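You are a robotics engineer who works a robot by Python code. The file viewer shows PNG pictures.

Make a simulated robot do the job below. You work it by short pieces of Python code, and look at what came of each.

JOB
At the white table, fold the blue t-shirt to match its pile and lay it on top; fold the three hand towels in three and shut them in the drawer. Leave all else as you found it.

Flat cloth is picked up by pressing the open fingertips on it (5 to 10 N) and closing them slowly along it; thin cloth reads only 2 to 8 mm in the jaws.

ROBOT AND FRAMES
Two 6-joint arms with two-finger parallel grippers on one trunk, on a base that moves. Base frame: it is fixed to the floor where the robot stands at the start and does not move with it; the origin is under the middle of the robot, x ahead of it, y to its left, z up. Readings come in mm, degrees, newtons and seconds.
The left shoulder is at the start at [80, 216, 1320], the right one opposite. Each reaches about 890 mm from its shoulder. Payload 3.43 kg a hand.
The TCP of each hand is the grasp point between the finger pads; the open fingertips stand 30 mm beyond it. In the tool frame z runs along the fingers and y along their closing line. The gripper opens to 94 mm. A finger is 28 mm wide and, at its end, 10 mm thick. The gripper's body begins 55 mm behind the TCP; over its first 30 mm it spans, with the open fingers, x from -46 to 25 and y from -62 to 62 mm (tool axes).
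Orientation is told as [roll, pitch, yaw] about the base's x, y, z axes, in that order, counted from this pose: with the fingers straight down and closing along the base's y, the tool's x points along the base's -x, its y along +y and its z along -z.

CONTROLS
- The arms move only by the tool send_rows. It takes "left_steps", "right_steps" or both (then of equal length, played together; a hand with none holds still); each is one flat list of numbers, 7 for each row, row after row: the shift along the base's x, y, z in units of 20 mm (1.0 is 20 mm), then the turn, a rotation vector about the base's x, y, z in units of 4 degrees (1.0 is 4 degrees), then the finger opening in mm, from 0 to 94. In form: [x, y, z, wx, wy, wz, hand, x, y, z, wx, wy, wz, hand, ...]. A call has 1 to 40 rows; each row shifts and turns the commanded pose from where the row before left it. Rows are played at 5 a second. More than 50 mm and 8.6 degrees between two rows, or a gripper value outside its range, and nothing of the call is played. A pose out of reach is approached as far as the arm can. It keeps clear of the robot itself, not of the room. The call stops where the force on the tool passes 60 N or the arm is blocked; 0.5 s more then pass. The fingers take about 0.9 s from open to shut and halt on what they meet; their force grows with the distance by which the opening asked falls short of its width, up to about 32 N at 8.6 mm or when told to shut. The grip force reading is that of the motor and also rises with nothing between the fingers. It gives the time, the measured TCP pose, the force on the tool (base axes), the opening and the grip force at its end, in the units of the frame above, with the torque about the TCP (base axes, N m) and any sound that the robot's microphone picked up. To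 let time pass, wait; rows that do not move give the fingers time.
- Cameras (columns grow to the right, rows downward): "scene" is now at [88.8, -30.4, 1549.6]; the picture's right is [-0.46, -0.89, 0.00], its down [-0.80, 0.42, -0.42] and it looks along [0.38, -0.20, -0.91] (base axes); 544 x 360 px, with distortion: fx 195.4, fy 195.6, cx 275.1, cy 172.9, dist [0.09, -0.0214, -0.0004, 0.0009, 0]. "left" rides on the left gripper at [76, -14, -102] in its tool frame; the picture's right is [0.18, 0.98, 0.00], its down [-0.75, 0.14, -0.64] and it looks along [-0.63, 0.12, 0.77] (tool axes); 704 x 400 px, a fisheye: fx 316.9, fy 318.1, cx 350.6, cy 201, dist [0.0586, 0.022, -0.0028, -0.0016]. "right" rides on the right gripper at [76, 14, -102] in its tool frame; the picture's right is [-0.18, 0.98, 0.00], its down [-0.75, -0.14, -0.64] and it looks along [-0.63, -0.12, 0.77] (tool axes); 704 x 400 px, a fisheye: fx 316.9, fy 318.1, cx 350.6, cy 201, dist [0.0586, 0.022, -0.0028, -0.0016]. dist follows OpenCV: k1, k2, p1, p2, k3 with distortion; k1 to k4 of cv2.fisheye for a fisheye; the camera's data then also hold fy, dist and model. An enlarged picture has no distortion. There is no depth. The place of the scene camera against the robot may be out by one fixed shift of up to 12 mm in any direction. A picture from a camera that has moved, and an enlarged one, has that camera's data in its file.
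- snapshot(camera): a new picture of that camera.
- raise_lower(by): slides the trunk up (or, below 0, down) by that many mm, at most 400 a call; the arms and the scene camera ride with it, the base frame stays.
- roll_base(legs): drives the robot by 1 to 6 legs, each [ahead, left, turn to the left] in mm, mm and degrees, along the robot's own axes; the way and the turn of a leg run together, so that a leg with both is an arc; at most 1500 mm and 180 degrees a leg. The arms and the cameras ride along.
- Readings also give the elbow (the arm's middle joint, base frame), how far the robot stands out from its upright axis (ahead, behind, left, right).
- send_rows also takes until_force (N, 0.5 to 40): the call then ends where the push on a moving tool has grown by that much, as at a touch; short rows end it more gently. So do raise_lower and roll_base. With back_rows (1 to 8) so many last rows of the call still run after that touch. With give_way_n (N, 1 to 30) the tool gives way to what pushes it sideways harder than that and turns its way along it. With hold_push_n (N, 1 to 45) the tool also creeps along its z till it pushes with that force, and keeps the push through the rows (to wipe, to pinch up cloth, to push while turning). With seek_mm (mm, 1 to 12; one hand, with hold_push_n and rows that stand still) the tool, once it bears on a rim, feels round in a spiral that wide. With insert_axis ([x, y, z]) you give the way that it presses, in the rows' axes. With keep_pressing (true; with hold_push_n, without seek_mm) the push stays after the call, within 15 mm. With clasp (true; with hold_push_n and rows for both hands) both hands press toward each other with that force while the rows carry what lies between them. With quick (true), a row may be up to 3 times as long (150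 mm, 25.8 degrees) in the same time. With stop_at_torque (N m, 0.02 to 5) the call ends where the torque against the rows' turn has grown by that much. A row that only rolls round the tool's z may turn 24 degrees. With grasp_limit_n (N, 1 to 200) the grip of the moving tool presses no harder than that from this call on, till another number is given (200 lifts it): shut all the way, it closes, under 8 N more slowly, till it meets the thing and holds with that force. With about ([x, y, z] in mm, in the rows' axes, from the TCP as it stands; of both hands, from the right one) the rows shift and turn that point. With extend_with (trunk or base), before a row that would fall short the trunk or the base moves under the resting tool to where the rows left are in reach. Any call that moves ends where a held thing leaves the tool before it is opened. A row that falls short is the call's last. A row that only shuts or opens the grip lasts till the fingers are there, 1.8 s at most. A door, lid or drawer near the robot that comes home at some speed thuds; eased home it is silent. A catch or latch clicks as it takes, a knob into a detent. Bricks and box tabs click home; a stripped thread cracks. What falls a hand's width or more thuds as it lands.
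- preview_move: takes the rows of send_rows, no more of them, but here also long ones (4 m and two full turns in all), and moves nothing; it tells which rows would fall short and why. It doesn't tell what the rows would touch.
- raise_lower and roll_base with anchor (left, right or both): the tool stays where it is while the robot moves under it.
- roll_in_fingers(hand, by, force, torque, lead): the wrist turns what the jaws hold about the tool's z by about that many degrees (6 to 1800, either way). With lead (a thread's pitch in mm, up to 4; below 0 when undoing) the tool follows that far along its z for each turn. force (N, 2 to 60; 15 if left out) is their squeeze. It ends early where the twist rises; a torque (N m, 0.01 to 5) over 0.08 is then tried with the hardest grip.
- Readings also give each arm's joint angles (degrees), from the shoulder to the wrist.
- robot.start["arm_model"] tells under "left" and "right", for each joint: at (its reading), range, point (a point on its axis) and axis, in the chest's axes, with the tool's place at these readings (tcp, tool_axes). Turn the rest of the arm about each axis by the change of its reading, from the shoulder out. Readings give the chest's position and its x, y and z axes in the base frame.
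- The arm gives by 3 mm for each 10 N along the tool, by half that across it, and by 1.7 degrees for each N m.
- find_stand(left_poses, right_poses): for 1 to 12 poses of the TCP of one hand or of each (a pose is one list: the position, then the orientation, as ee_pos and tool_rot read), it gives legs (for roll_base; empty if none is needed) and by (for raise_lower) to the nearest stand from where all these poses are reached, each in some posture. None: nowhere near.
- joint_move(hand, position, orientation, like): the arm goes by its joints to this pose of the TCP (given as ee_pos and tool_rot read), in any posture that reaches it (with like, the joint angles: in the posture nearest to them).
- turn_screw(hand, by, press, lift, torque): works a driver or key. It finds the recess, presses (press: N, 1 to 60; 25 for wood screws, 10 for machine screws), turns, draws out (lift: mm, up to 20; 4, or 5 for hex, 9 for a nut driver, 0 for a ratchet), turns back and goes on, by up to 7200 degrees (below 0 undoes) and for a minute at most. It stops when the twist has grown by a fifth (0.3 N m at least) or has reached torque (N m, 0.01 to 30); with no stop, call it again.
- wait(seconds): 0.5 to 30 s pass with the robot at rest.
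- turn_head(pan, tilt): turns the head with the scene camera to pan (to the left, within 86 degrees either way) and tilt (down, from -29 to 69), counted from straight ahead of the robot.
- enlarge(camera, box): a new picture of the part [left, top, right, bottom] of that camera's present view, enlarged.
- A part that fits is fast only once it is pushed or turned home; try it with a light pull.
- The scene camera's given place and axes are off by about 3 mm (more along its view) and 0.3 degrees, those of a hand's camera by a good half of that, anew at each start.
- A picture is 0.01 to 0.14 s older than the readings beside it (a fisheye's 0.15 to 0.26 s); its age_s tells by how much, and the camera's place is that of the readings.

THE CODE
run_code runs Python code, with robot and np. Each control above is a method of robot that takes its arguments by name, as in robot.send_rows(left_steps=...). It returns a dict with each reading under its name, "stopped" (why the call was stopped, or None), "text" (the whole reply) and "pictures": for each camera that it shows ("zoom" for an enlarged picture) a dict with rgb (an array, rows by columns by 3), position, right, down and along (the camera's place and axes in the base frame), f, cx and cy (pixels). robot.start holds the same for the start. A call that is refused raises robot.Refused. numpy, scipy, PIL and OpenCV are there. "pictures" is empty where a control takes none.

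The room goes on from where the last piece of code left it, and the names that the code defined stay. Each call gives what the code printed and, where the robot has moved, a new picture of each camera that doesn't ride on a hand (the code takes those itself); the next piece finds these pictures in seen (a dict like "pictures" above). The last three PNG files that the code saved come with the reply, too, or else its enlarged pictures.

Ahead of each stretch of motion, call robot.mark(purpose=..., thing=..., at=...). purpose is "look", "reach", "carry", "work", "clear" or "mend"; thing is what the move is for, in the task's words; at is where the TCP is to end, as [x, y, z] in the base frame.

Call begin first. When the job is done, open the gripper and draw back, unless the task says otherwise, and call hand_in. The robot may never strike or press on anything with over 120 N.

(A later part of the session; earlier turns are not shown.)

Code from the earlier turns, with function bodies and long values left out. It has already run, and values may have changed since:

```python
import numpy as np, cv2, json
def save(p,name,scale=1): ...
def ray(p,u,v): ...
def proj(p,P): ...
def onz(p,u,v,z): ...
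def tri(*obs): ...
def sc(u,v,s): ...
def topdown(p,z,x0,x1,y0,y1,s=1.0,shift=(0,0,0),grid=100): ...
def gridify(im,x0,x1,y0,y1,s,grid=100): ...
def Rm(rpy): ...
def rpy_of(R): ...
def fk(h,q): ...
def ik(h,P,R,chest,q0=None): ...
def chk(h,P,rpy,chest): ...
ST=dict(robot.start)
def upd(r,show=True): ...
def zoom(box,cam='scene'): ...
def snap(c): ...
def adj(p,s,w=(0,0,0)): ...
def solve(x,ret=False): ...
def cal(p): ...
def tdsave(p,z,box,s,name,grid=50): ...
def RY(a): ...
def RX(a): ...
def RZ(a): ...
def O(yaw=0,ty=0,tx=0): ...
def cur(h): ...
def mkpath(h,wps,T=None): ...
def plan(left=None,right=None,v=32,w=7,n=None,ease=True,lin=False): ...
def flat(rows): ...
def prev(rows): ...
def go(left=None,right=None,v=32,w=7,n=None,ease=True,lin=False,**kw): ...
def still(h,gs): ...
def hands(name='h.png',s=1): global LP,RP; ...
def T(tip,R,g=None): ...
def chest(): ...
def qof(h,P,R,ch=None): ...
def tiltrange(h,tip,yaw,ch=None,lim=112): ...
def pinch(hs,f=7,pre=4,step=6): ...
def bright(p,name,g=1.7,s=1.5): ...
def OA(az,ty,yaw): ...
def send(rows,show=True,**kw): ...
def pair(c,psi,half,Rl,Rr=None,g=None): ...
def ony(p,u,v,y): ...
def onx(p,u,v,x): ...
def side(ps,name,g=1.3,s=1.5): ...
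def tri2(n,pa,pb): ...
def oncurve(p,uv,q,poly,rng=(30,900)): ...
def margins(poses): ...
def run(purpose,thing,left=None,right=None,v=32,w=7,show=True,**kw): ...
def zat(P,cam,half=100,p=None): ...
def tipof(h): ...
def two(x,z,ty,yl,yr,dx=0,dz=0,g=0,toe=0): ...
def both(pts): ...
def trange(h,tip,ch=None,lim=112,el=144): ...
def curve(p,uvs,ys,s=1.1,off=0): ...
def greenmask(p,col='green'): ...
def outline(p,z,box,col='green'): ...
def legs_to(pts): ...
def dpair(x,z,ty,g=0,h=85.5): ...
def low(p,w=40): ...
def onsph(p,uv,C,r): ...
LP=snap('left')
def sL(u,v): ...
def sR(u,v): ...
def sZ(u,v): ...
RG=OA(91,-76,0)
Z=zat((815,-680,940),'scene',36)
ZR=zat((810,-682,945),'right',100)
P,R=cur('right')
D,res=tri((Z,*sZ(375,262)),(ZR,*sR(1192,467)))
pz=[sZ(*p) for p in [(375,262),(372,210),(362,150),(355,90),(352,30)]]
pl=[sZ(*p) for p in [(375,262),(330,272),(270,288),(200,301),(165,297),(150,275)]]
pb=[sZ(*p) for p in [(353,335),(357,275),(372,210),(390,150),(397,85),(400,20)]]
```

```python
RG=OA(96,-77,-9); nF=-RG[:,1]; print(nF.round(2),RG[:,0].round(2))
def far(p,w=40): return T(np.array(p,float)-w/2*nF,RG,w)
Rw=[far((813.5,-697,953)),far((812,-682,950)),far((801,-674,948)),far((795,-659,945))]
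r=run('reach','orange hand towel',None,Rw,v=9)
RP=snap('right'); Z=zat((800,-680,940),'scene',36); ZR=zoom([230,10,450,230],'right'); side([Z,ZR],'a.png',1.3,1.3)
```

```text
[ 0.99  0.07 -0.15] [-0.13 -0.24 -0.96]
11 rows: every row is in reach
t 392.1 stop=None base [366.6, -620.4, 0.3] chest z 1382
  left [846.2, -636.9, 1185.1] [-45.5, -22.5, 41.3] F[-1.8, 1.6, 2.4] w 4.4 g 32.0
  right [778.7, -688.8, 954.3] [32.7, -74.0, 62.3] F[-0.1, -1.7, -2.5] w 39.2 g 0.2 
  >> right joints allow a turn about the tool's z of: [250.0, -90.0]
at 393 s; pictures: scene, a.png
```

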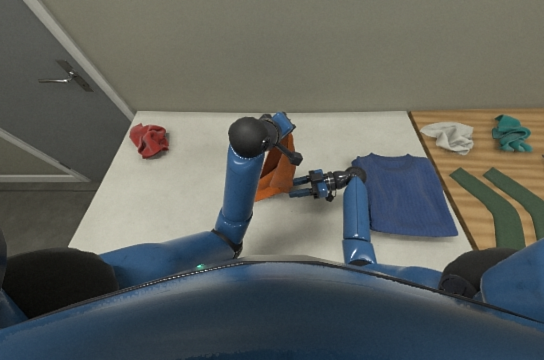

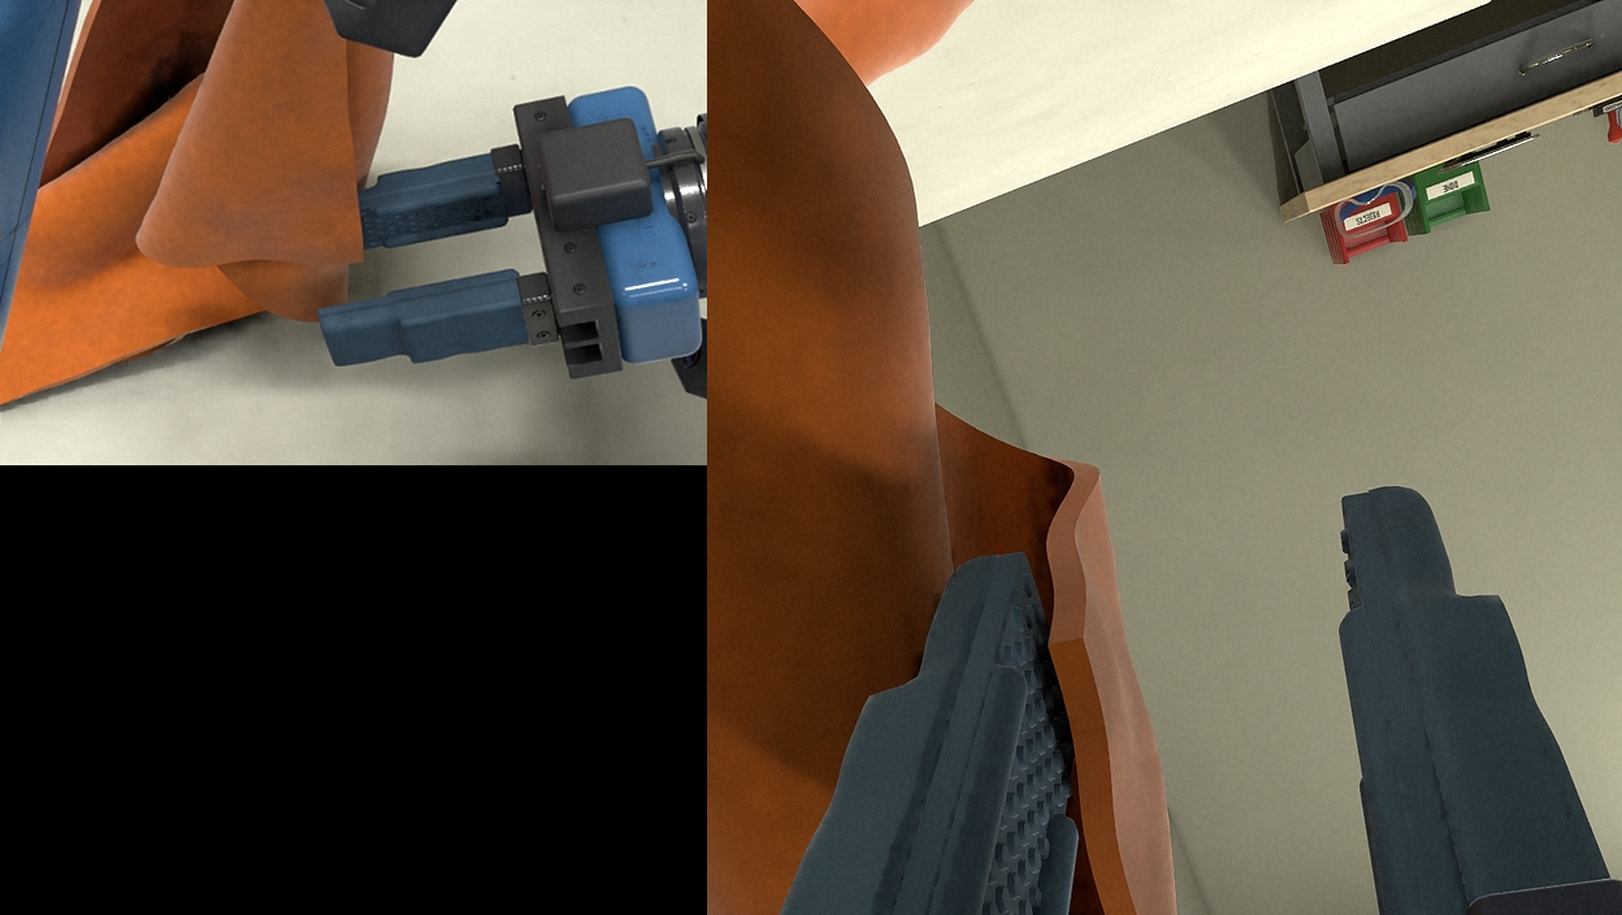

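```python
P,R=cur('right')
P1=P+R@np.array([-7,-3,9]); P2=P1+R@np.array([0,-6,1])
robot.mark(purpose='reach',thing='orange hand towel',at=[float(x) for x in P2])
rows=np.array([list((P1-P)/20)+[0,0,0,36],list((P2-P1)/40)+[0,0,0,18],list((P2-P1)/40)+[0,0,0,0],[0,0,0,0,0,0,0]])
send({'right':rows})
Z=zat((800,-680,940),'scene',36); ZR=zoom([230,10,450,230],'right'); side([Z,ZR],'a.png',1.3,1.1)
print(tipof('left'),tipof('right'),np.linalg.norm(tipof('left')-tipof('right')))
```

```text
t 393.9 stop=None base [366.6, -620.4, 0.3] chest z 1382
  left [846.3, -637.0, 1185.0] [-45.5, -22.5, 41.3] F[-2.6, 2.2, 2.3] w 4.4 g 31.6
  right [787.5, -676.8, 957.6] [33.8, -74.4, 61.3] F[-2.4, 0.2, -2.8] w 3.2 g 31.9 
  >> right joints allow a turn about the tool's z of: [250.0, -90.0]
[ 866.46765997 -647.76428901 1165.5733283 ] [ 784.39216263 -647.72428649  950.89595417] 229.8320339457503
at 395 s; pictures: scene, a.png
```

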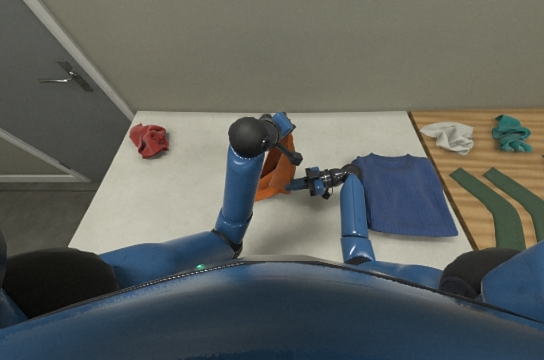

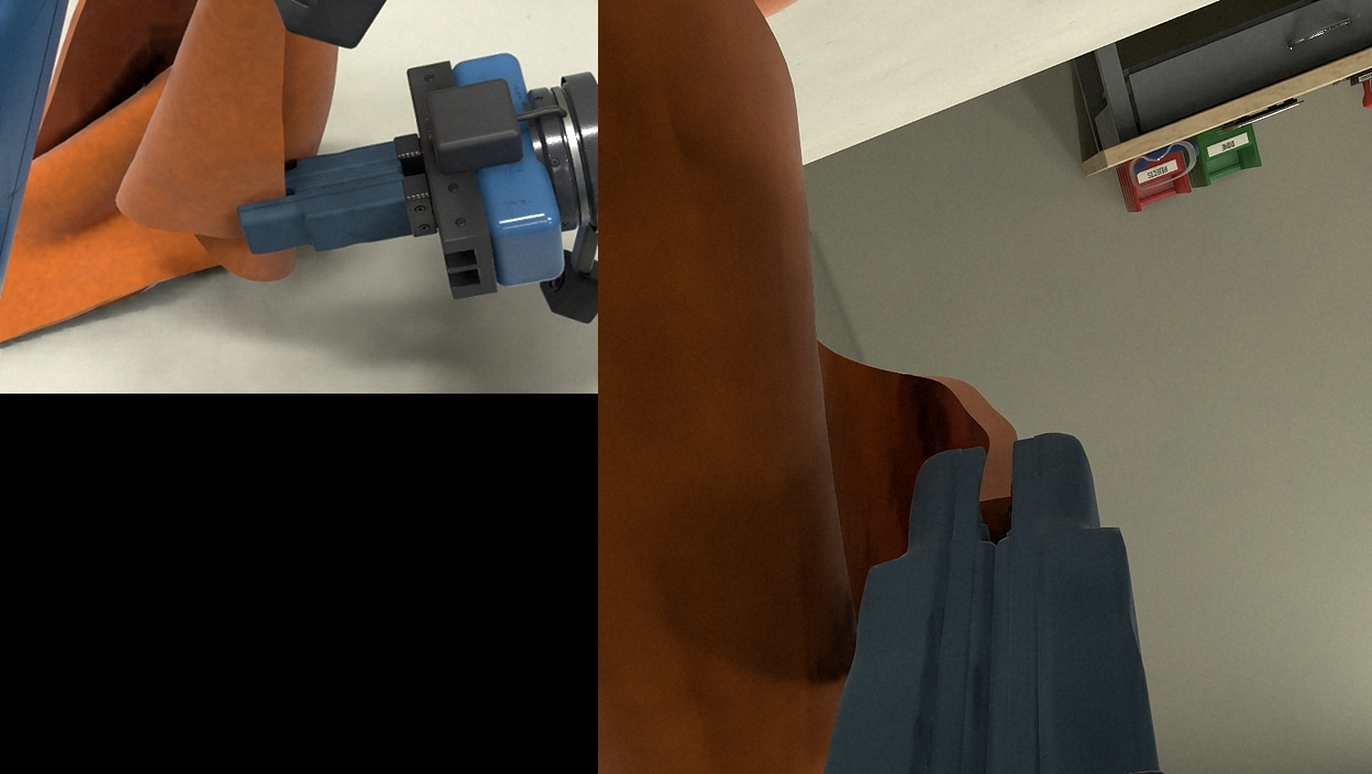

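```python
yc=-620
Lw=[T((905,-600,1240),OA(-20,-54,70),0),T((965,-545,1300),OA(-9,-58,82),0),T((1030,-514,1336),OA(0,-62,90),0)]
Rw=[T((838,-680,1050),OA(80,-72,8),0),T((925,-725,1200),OA(45,-66,45),0),T((1030,-738,1348),OA(0,-62,90),0)]
rows,poses=plan(Lw,Rw,v=26,w=7)
tl=poses['left'][0]+30*poses['left'][1].as_matrix()[:,:,2]; tr=poses['right'][0]+30*poses['right'][1].as_matrix()[:,:,2]
print(np.linalg.norm(tl-tr,axis=1).round()); t=prev(rows); margins(poses)
```

```text
[230. 228. 226. 224. 221. 217. 214. 212. 211. 211. 211. 211. 210. 210.
 210. 212. 214. 217. 220. 223. 224.]
20 rows: every row is in reach
left min [ -31.   18.  122.  -15. -114.   62.] max [ -17.   44.  140.   -3. -104.   94.] err 0.0 at 19 elbow z 1049
right min [ -14.    1.   95.  -13. -108.  -87.] max [ 11.  46. 134.  77. -94. -68.] err 0.0 at 16 elbow z 1021
at 395 s; pictures: scene
```

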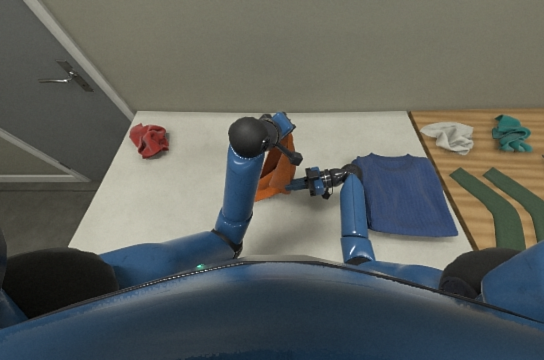

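```python
Lw[0]=T((905,-600,1240),OA(-20,-58,70),0); Lw[1]=T((965,-545,1300),OA(-9,-62,82),0)
r=run('work','orange hand towel',Lw,Rw,v=26,w=7)
Z=zat((1040,yc,1150),'scene',120); save(Z,'z.png',2); hands(s=1.1)
```

```text
20 rows: every row is in reach
t 399.3 stop=None base [366.6, -620.4, 0.3] chest z 1382
  left [1003.8, -514.2, 1349.8] [-62.1, 0.0, 90.1] F[-0.4, 0.8, 1.2] w 4.4 g 32.3
  right [1003.1, -738.0, 1361.9] [-62.1, 0.0, 89.5] F[-2.1, 1.0, 0.6] w 2.8 g 31.4 
  >> left joints allow a turn about the tool's z of: [260.0, -70.0] right joints allow a turn about the tool's z of: [260.0, -80.0]
at 401 s; pictures: scene, z.png, h.png
```

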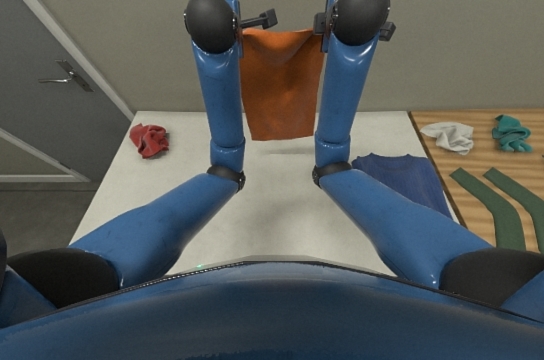

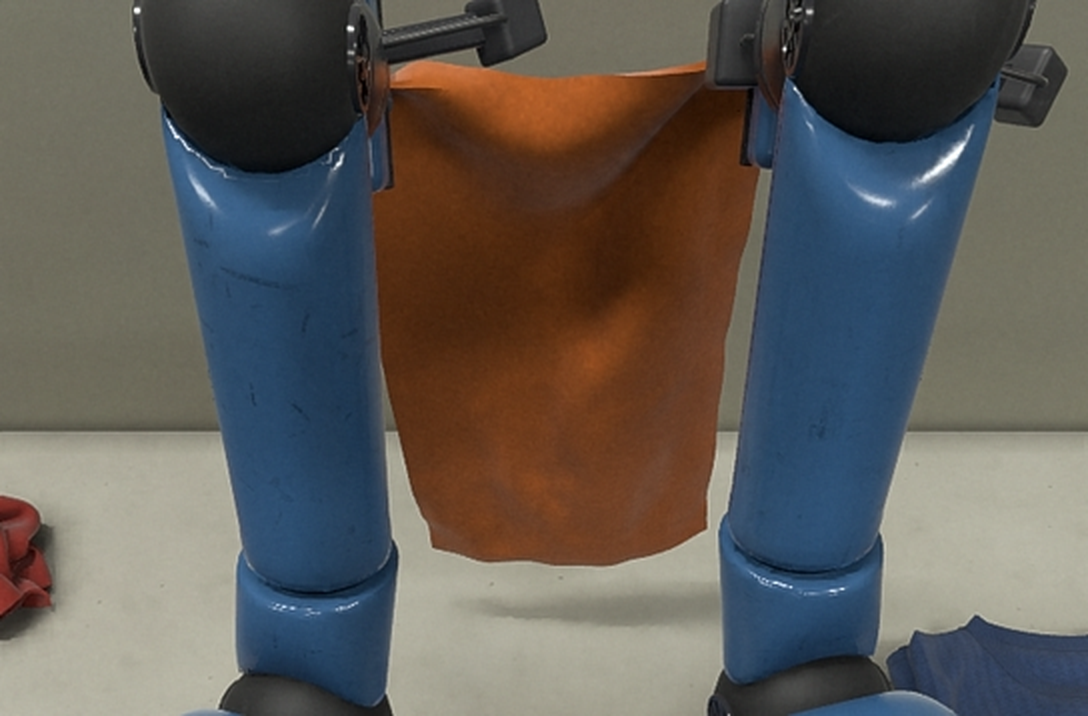

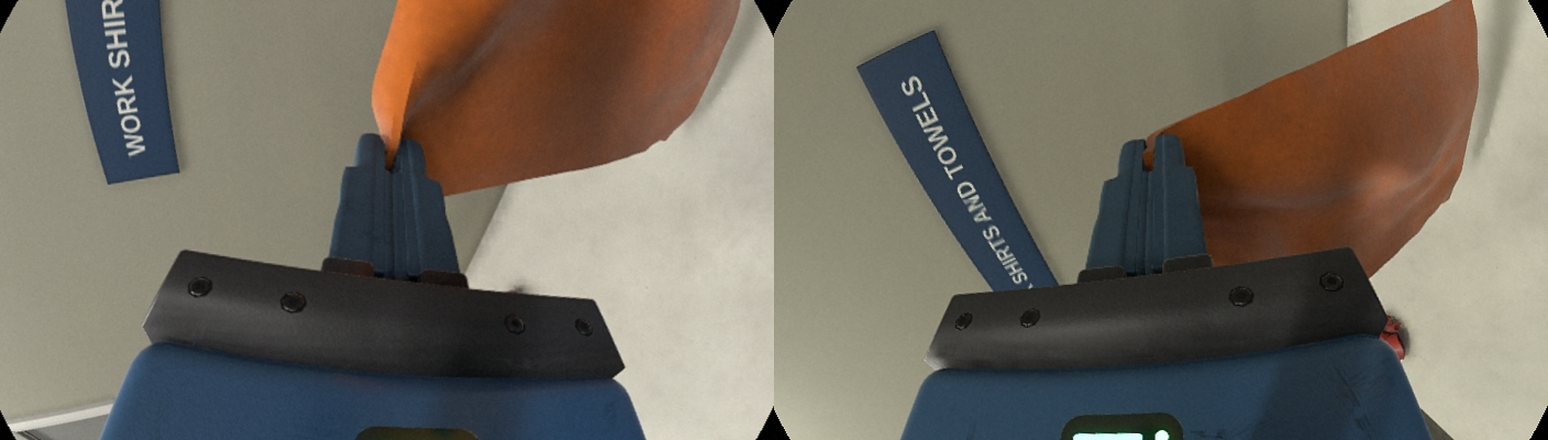

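```python
def two(x,z,ty,yl,yr,dx=0,dz=0,g=0,yawl=90):
    return T((x-dx/2,yl,z+dz/2),OA(0,ty,yawl),g),T((x+dx/2,yr,z-dz/2),OA(0,ty,90),g)
yl,yr=-512.5,-739.5
P_=[(987,1275,-66),(902,1190,-75),(799,1080,-79),(737,1008,-64),(682,942,-36)]
pts=[two(*p,yl,yr,0,-3) for p in P_]
r=run('work','orange hand towel',*both(pts),v=24)
if r:
    Z=zat((830,yc,830),'scene',90); save(Z,'z.png',2); hands(s=1.1)
```

```text
25 rows: every row is in reach
t 408.0 stop=None base [366.6, -620.4, 0.3] chest z 1382
  left [663.9, -512.4, 965.1] [-36.0, 0.2, 90.0] F[-1.4, 0.5, 3.9] w 4.0 g 32.2
  right [664.6, -739.1, 968.1] [-36.2, -0.2, 90.3] F[-0.9, 1.8, 2.6] w 2.8 g 32.2 
  >> left joints allow a turn about the tool's z of: [300.0, -30.0] right joints allow a turn about the tool's z of: [220.0, -120.0]
at 408 s; pictures: scene, z.png, h.png
```

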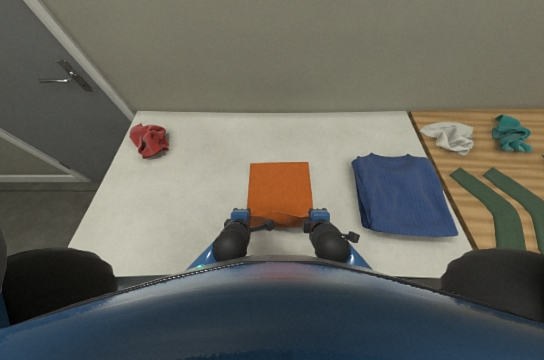

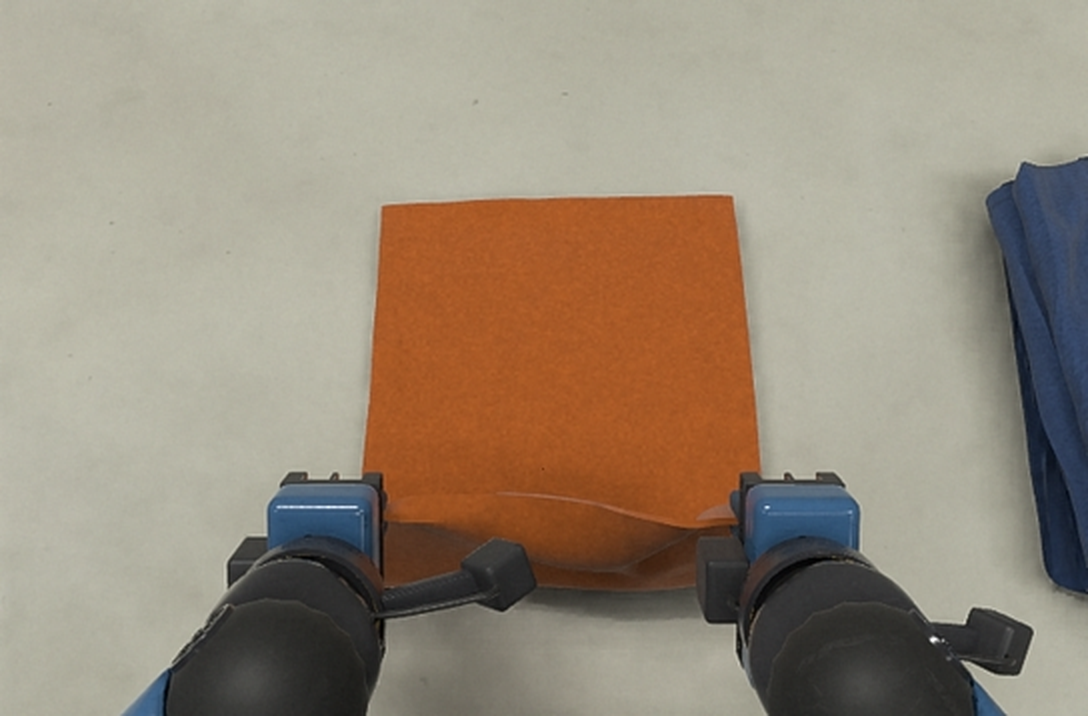

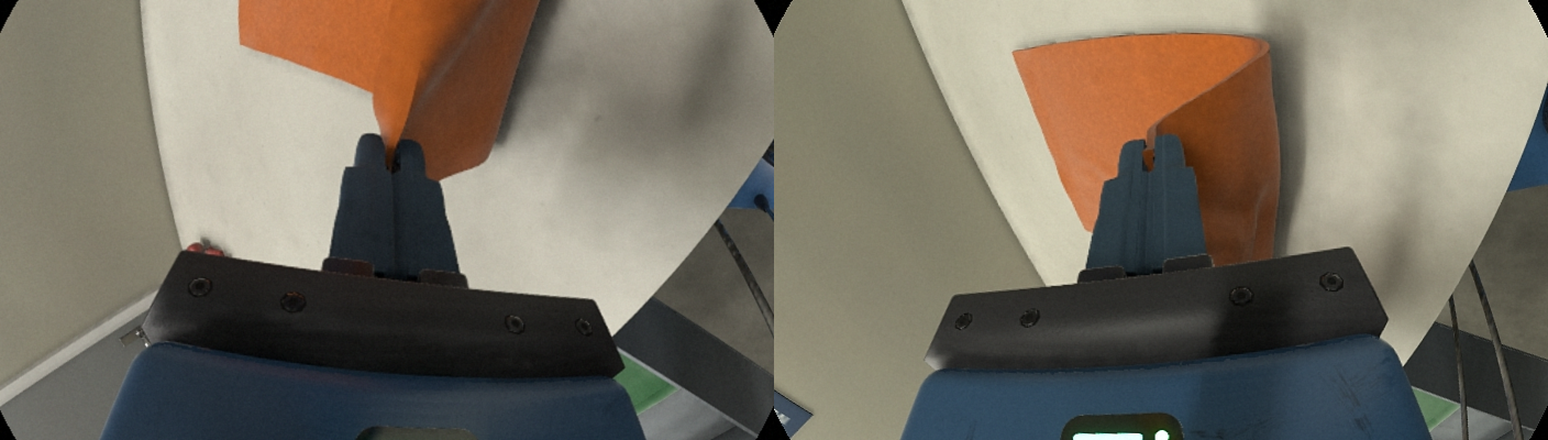

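```python
FL=onz(Z,*sc(383,206,2),824); FR=onz(Z,*sc(733,195,2),824); print(FL,FR,np.linalg.norm(FL-FR))
print(onz(Z,*sc(364,470,2),824),onz(Z,*sc(761,470,2),824),'nose',onz(Z,*sc(600,591,2),840))
print('L cam FL',onz(LP,*sc(239,44,1.1),824),'R cam FR',onz(RP,*sc(1013-774.4,51,1.1),824),onz(RP,*sc(1200-774.4,35,1.1),824))
print(tipof('left'),tipof('right'))
ZLp=zoom([260,0,480,220],'left'); ZRp=zoom([270,0,490,220],'right'); side([ZLp,ZRp],'a.png',1.2,1.1)
```

```text
[ 967.87492823 -492.64016313  824.        ] [ 979.36441349 -769.70192175  824.        ] 277.2998852521158
[ 748.95633591 -495.25016958  824.        ] [ 750.56661043 -771.72732229  824.        ] nose [ 661.85043479 -657.34468302  840.        ]
L cam FL [ 970.50427476 -489.65827114  824.        ] R cam FR [ 980.25189107 -766.63228229  824.        ] [ 728.51297064 -765.94470303  824.        ]
[ 681.53355757 -512.48471989  940.82963803] [ 682.31748469 -738.92272495  943.89133812]
at 408 s; pictures: a.png
```

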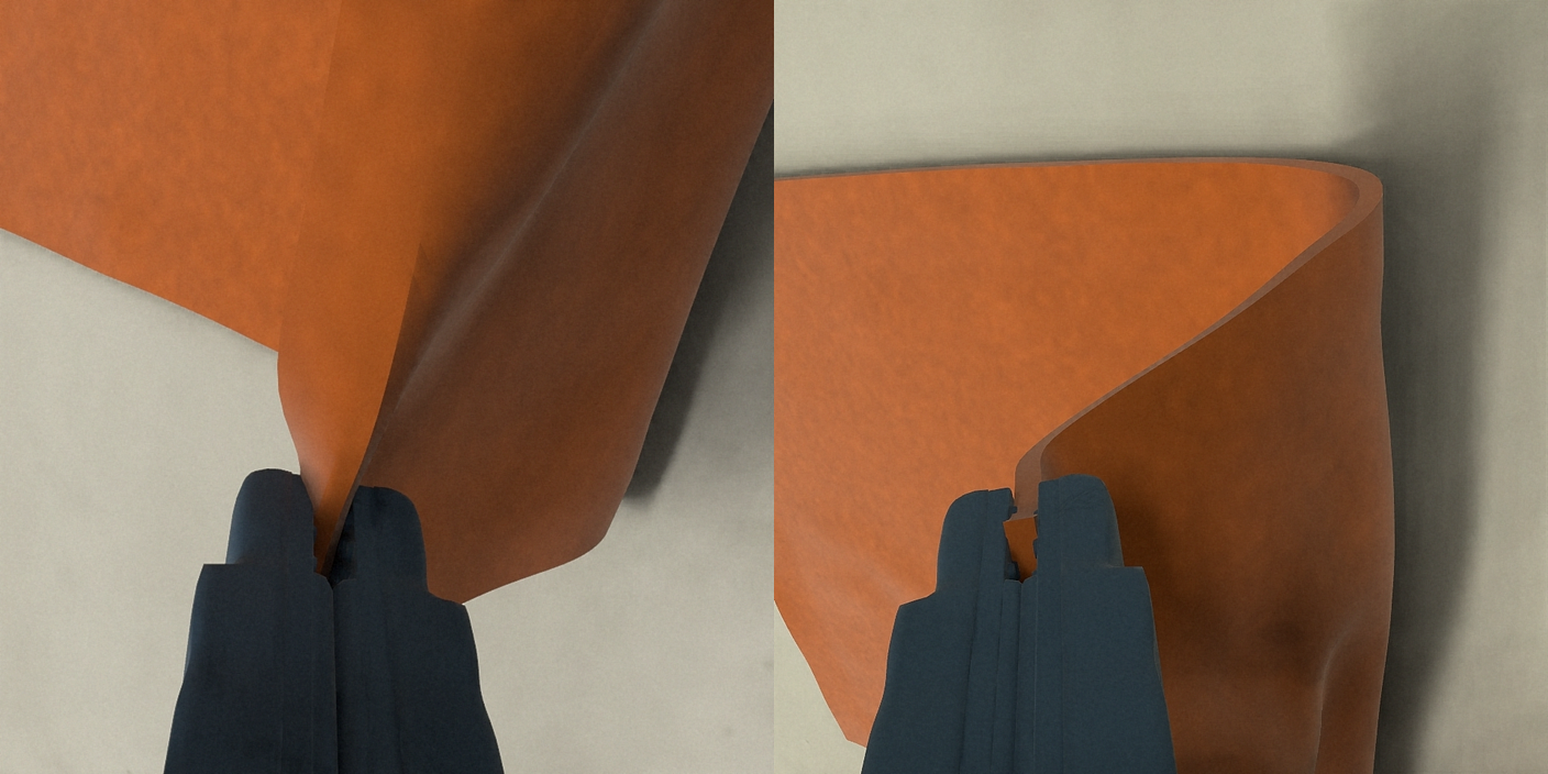

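```python
Lw=[T((718,-517,915),OA(0,-18,90),0),T((748,-521,885),OA(0,-6,90),0),T((763,-523,851),OA(0,2,90),0)]
Rw=[T((731,-743,921),OA(0,-18,90),0),T((773,-746,886),OA(0,-5,90),0),T((795,-748,843),OA(0,4,90),0)]
r=run('work','orange hand towel',Lw,Rw,v=20)
if r:
    Z=zat((800,yc,830),'scene',80); save(Z,'z.png',2); hands(s=1.1)
```

```text
11 rows: every row is in reach
t 410.6 stop=None base [366.6, -620.4, 0.3] chest z 1382
  left [764.0, -522.5, 881.2] [1.6, -0.2, 90.3] F[-2.5, -1.3, 5.8] w 4.0 g 32.1
  right [797.3, -748.3, 872.1] [4.3, 0.1, 90.3] F[-2.5, 2.0, 3.1] w 2.8 g 31.9 
  >> left joints allow a turn about the tool's z of: [280.0, -60.0] right joints allow a turn about the tool's z of: [240.0, -90.0]
at 411 s; pictures: scene, z.png, h.png
```

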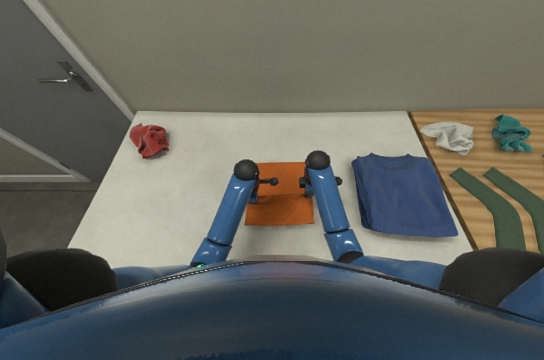

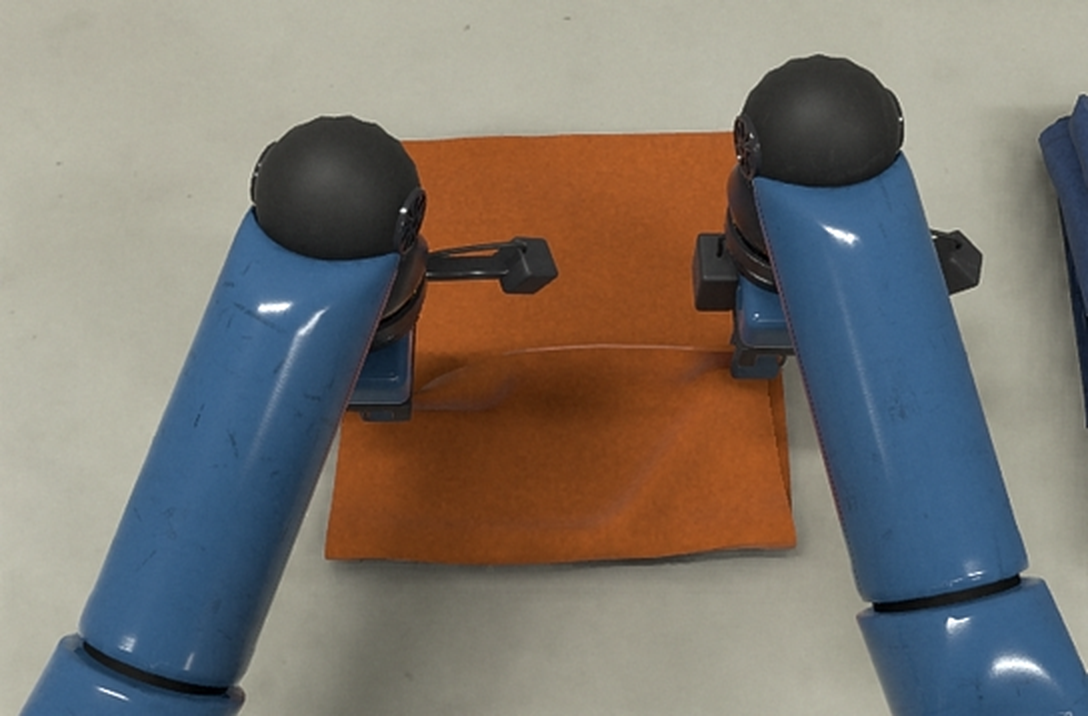

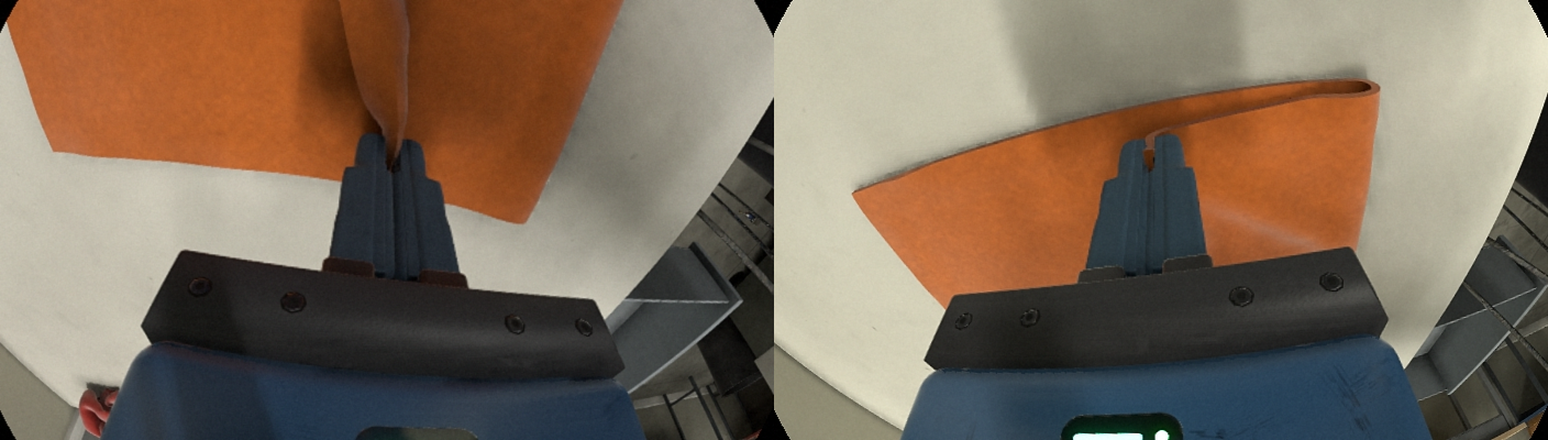

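```python
print('nose',[onz(Z,*sc(u,v,2),829).round() for u,v in[(325,557),(450,563),(600,562),(720,550),(794,547)]],onz(LP,*sc(523,223,1.1),829).round(),onz(RP,*sc(1380-774.4,88,1.1),829).round())
print('far',onz(LP,*sc(52,151,1.1),824),onz(RP,*sc(852-774.4,192,1.1),824))
print('top right side',[onz(Z,*sc(u,v,2),z).round() for u,v,z in[(766,380,835),(778,470,832),(790,520,836)]],'bottom',onz(Z,*sc(785,390,2),824).round())
print('left side',[onz(Z,*sc(u,v,2),828).round() for u,v in[(341,425),(333,490)]],[onz(LP,*sc(u,v,1.1),824).round() for u,v in[(200,165),(338,182)]],onz(LP,*sc(450,206,1.1),830).round())
print('edge',[onz(Z,*sc(u,v,2),845).round() for u,v in[(520,351),(620,346),(720,350)]])
```

```text
nose [array([ 675., -492.,  829.]), array([ 672., -566.,  829.]), array([ 673., -654.,  829.]), array([ 680., -725.,  829.]), array([ 682., -769.,  829.])] [ 669. -484.  829.] [ 682. -762.  829.]
far [ 970.26383513 -489.48305273  824.        ] [ 977.53275447 -767.7110031   824.        ]
top right side [array([ 786., -760.,  835.]), array([ 729., -763.,  832.]), array([ 697., -767.,  836.])] bottom [ 784. -773.  824.]
left side [array([ 757., -495.,  828.]), array([ 716., -493.,  828.])] [array([ 862., -490.,  824.]), array([ 783., -490.,  824.])] [ 719. -489.  830.]
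edge [array([ 801., -606.,  845.]), array([ 804., -669.,  845.]), array([ 802., -731.,  845.])]
at 411 s; pictures: none, as the robot has not moved
```

```python
robot.mark(purpose='work',thing='orange hand towel',at=[752,-527,879])
r1,_=plan([T((751,-527,849),OA(0,2,90),0)],[T((784,-755,840),OA(0,4,90),0)],n=2,ease=False)
r2,_=plan([T((751,-527,849),OA(0,2,90),0),T((765,-527,853),OA(0,2,90),40)],[T((784,-755,840),OA(0,4,90),0),T((800,-755,843),OA(0,4,90),40)],n=4,ease=False)
send(r1,show=False)
robot.mark(purpose='clear',thing='orange hand towel',at=[766,-527,883])
go([T((766,-527,854),OA(0,2,90),40)],[T((801,-755,843),OA(0,4,90),40)],n=3,ease=False,show=False)
RL=OA(1,1,90); RR=OA(1,1,90)
Lw=[T((805,-525,862),OA(0,2,90),40),T((890,-521,866),RL,40),T((956,-519,848),RL,40)]
Rw=[T((835,-753,846),OA(0,3,90),40),T((900,-748,860),RR,40),T((964,-743,848),RR,40)]
r=run('reach','orange hand towel',Lw,Rw,v=24)
Z=zat((800,yc,830),'scene',80); save(Z,'z.png',2); hands(s=1.1)
```

```text
10 rows: every row is in reach
t 415.6 stop=None base [366.6, -620.4, 0.3] chest z 1382
  left [956.8, -519.3, 878.6] [1.0, 0.0, 91.3] F[-1.9, 0.7, 4.3] w 40.0 g 0.0
  right [965.0, -743.0, 877.7] [1.1, 0.1, 90.7] F[-3.9, 3.6, 1.4] w 39.6 g 0.1 
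  >> left joints allow a turn about the tool's z of: [270.0, -60.0] right joints allow a turn about the tool's z of: [250.0, -90.0]
at 416 s; pictures: scene, z.png, h.png
```

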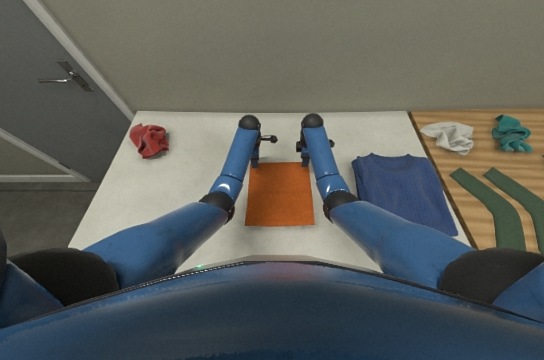

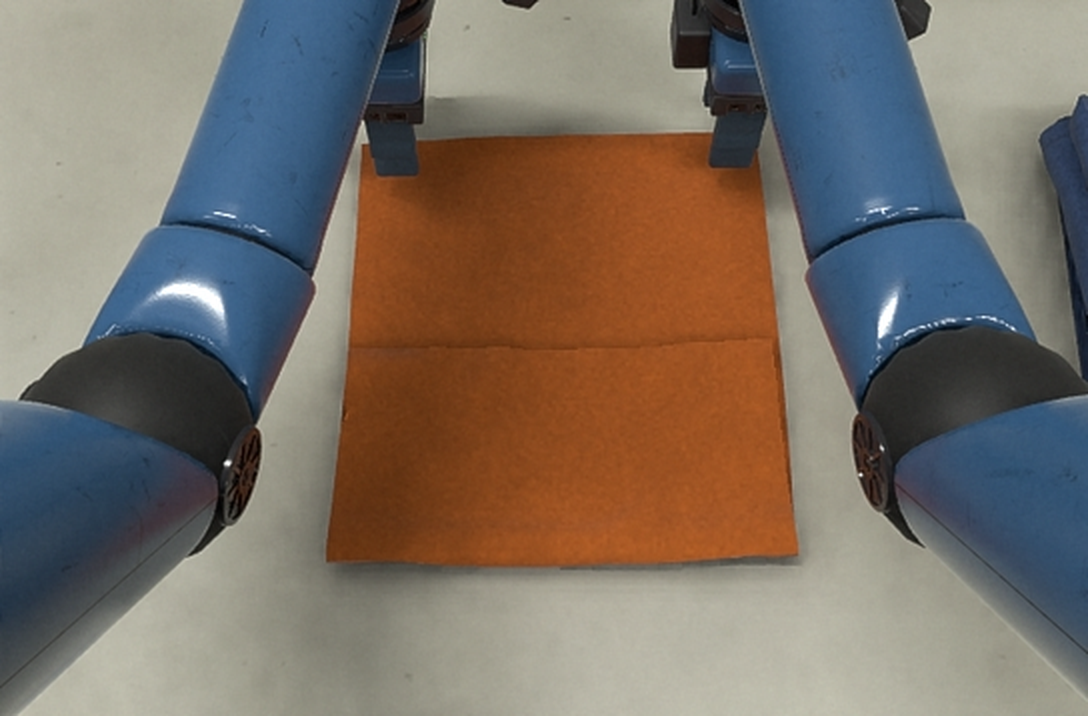

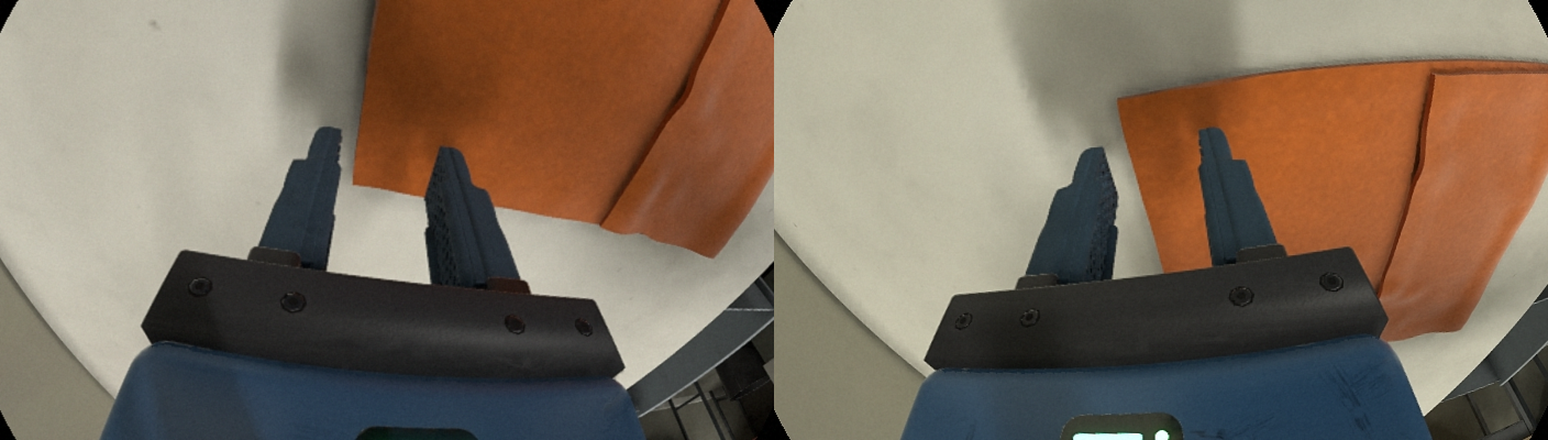

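```python
print('flap',[onz(Z,*sc(u,v,2),829).round() for u,v in[(351,347),(560,349),(773,339)]],'nose',[onz(Z,*sc(u,v,2),829).round() for u,v in[(327,561),(560,565),(798,555)]])
eL=[onz(LP,*sc(u,v,1.1),824) for u,v in[(353,184),(365,90),(377,5)]]; eR=[onz(RP,*sc(u-774.4,v,1.1),824) for u,v in[(1117,98),(1140,185),(1165,272)]]
print(np.round(eL),np.round(eR))
xl=np.interp(519,[-e[1] for e in eL],[e[0] for e in eL]); xr=np.interp(-743,[e[1] for e in eR],[e[0] for e in eR]); print(xl,xr)
robot.mark(purpose='reach',thing='orange hand towel',at=[float(xl-13),-519.,857.])
go([T((xl-13,-519,826.5),OA(1,3,90),40)],[T((xr-13,-743,826.5),OA(1,3,90),40)],n=2,ease=False,show=False)
pinch(['left','right'],7,pre=3,step=6)
ZLp=zoom([270,30,450,210],'left'); ZRp=zoom([260,30,440,210],'right'); side([ZLp,ZRp],'a.png',1.3,1.0)
Z=zat((800,yc,830),'scene',80); save(Z,'z.png',2)
```

```text
flap [array([ 810., -497.,  829.]), array([ 809., -631.,  829.]), array([ 817., -768.,  829.])] nose [array([ 672., -493.,  829.]), array([ 671., -631.,  829.]), array([ 678., -771.,  829.])]
[[ 968. -489.  824.]
 [ 971. -542.  824.]
 [ 973. -580.  824.]] [[ 980. -768.  824.]
 [ 980. -718.  824.]
 [ 978. -648.  824.]]
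969.4320434256042 979.9903298213281
t 422.0 stop=None base [366.6, -620.4, 0.3] chest z 1382
  left [956.7, -518.2, 853.7] [2.8, -0.1, 90.8] F[-2.3, -0.6, 7.4] w 4.4 g 32.0
  right [967.9, -742.7, 852.9] [3.2, -0.3, 91.2] F[-3.0, 4.0, 5.6] w 4.4 g 31.9 
  >> left joints allow a turn about the tool's z of: [270.0, -60.0] right joints allow a turn about the tool's z of: [250.0, -90.0]
at 422 s; pictures: scene, a.png, z.png
```

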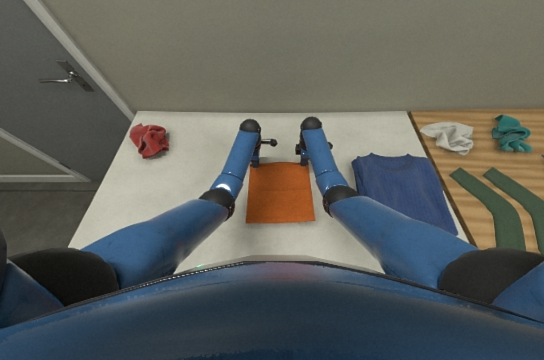

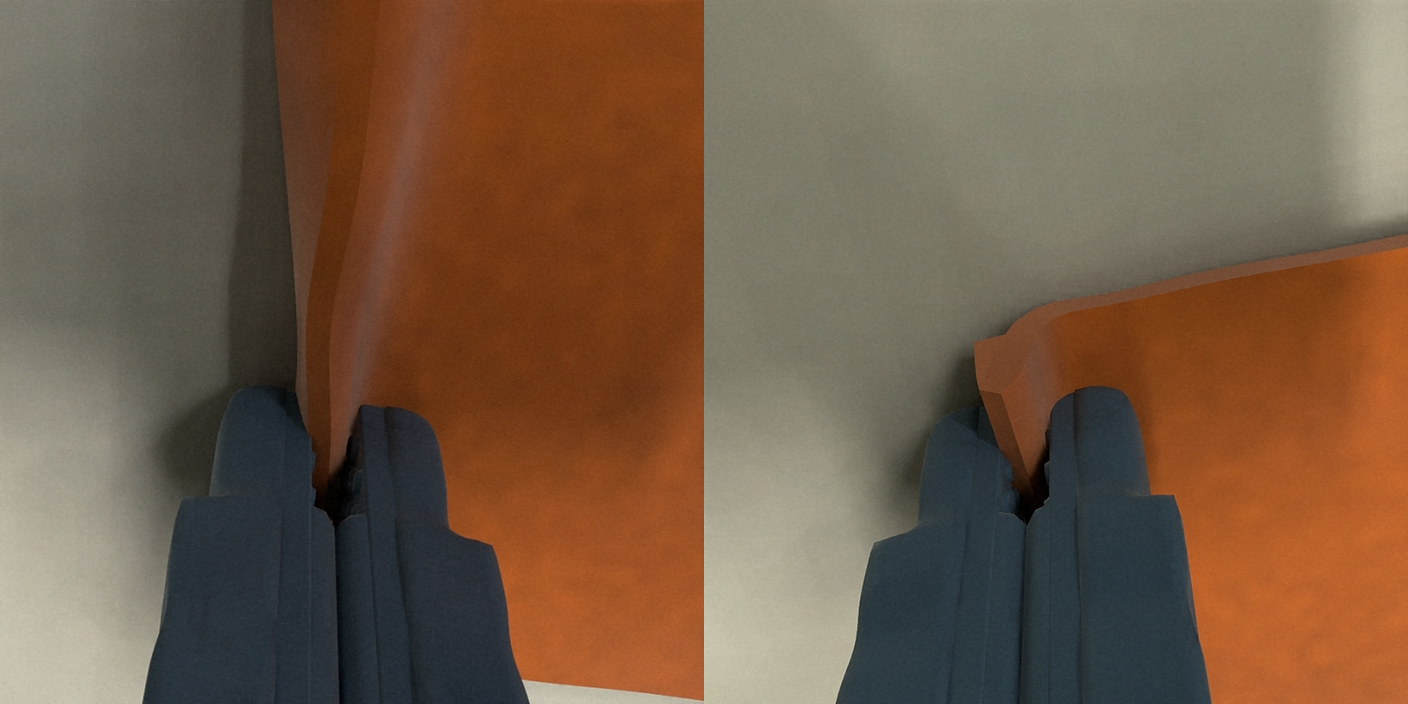

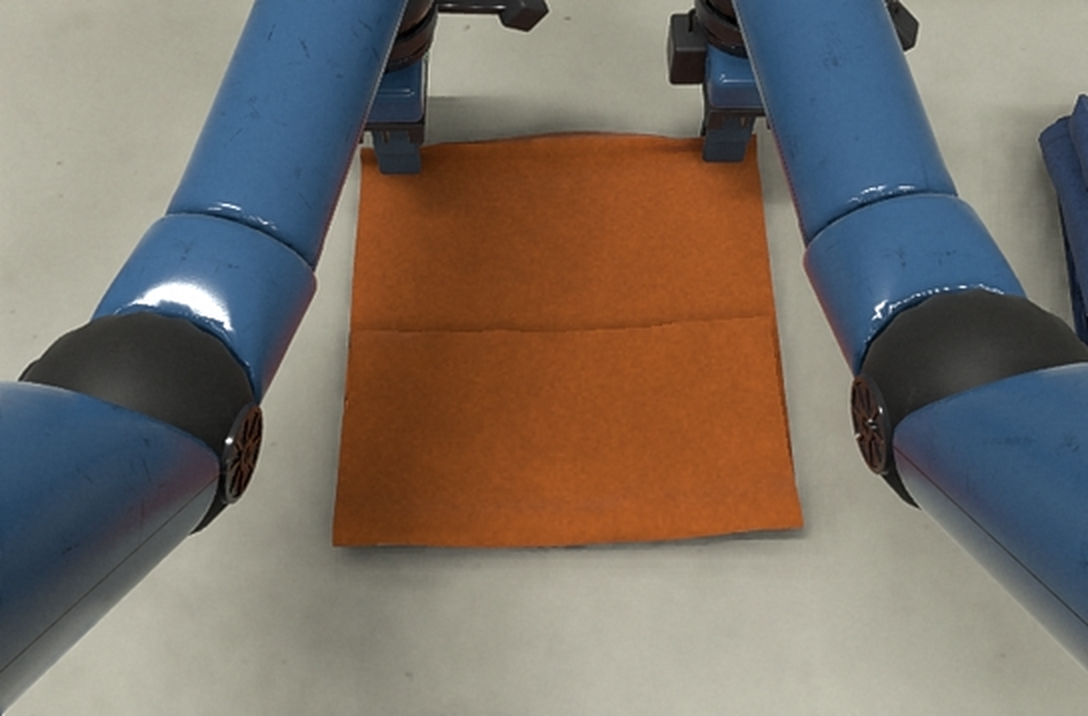

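```python
nz=[onz(Z,*sc(u,v,2),829).round() for u,v in[(333,546),(803,527)]]; print(nz,[onz(Z,*sc(u,v,2),829).round() for u,v in[(352,331),(771,317)]])
arc=[(947,873,0),(897,927,-11),(827,941,-26),(762,910,-36),(719,851,-40)]
Lw=[T((x-6,-518.5-k*1.0,z),OA(2,ty,90),0) for k,(x,z,ty) in enumerate(arc)]
Rw=[T((x+6,-743-k*1.0,z),OA(2,ty,90),0) for k,(x,z,ty) in enumerate(arc)]
r=run('work','orange hand towel',Lw,Rw,v=24)
if r:
    Z=zat((780,yc,830),'scene',70); save(Z,'z.png',2); hands(s=1.1)
```

```text
[array([ 681., -496.,  829.]), array([ 694., -775.,  829.])] [array([ 821., -496.,  829.]), array([ 832., -768.,  829.])]
17 rows: every row is in reach
t 425.7 stop=None base [366.6, -620.4, 0.3] chest z 1382
  left [693.6, -523.1, 872.9] [-39.9, 0.1, 91.9] F[-0.1, 0.2, 3.8] w 4.4 g 32.0
  right [705.4, -748.0, 871.0] [-40.4, -0.1, 91.9] F[-1.0, 1.6, 3.8] w 4.0 g 31.9 
  >> left joints allow a turn about the tool's z of: [310.0, -20.0] right joints allow a turn about the tool's z of: [220.0, -120.0]
at 426 s; pictures: scene, z.png, h.png
```

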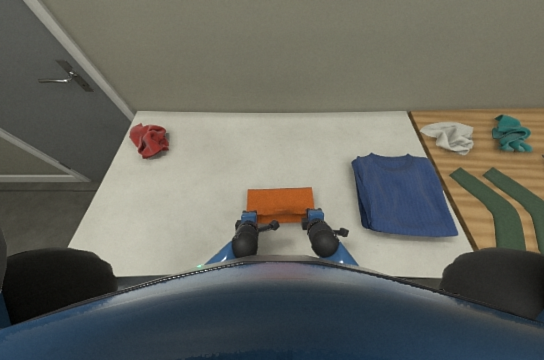

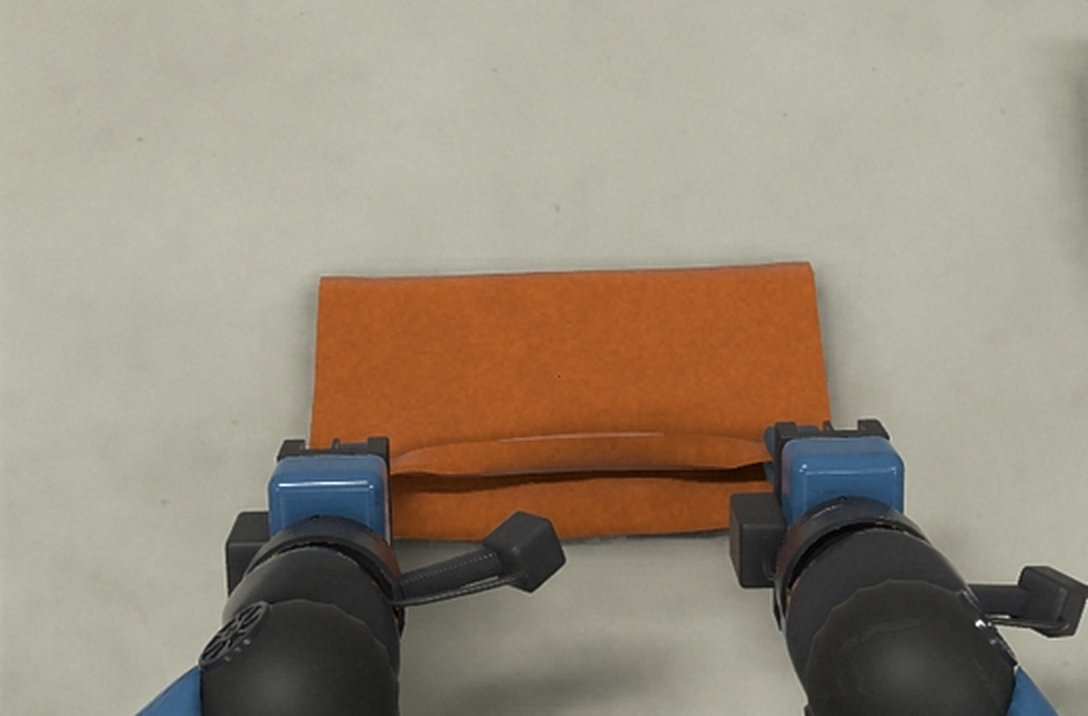

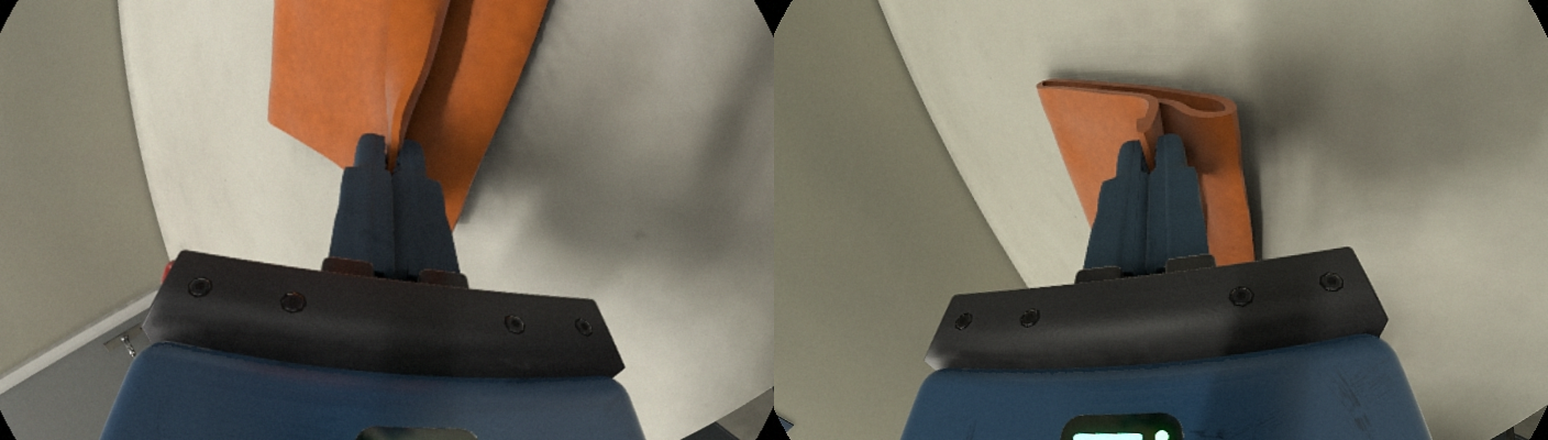

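```python
print('far nose',onz(Z,*sc(320,277,2),835).round(),onz(Z,*sc(811,262,2),835).round(),'near',onz(Z,*sc(420,540,2),829).round(),onz(Z,*sc(710,531,2),829).round())
Lw=[T((714,-523,856),OA(2,-38,90),26),T((690,-524,853),OA(2,-24,90),30),T((699,-529,860),OA(2,-7,90),58)]
Rw=[T((726,-747,855),OA(2,-38,90),26),T((702,-744,853),OA(2,-24,90),30),T((709,-720,860),OA(2,-7,90),58)]
robot.mark(purpose='clear',thing='orange hand towel',at=[float(x) for x in Lw[-1][0]])
r1,_=plan([Lw[0]],[Rw[0]],n=2,ease=False)
send(r1,show=False)
go(Lw[1:],Rw[1:],v=14,w=6)
Z=zat((760,yc,830),'scene',70); save(Z,'z.png',2)
hands(s=1.1)
```

```text
far nose [ 828. -494.  835.] [ 839. -772.  835.] near [ 680. -557.  829.] [ 686. -708.  829.]
t 428.7 stop=None base [366.6, -620.4, 0.3] chest z 1382
  left [695.4, -528.4, 890.1] [-7.1, -0.1, 92.2] F[-2.2, 0.5, 5.3] w 58.4 g 0.0
  right [705.4, -719.6, 889.6] [-6.9, -0.1, 91.9] F[-2.3, 1.7, 1.8] w 58.4 g 0.1 
  >> left joints allow a turn about the tool's z of: [290.0, -50.0] right joints allow a turn about the tool's z of: [240.0, -100.0]
at 429 s; pictures: scene, z.png, h.png
```

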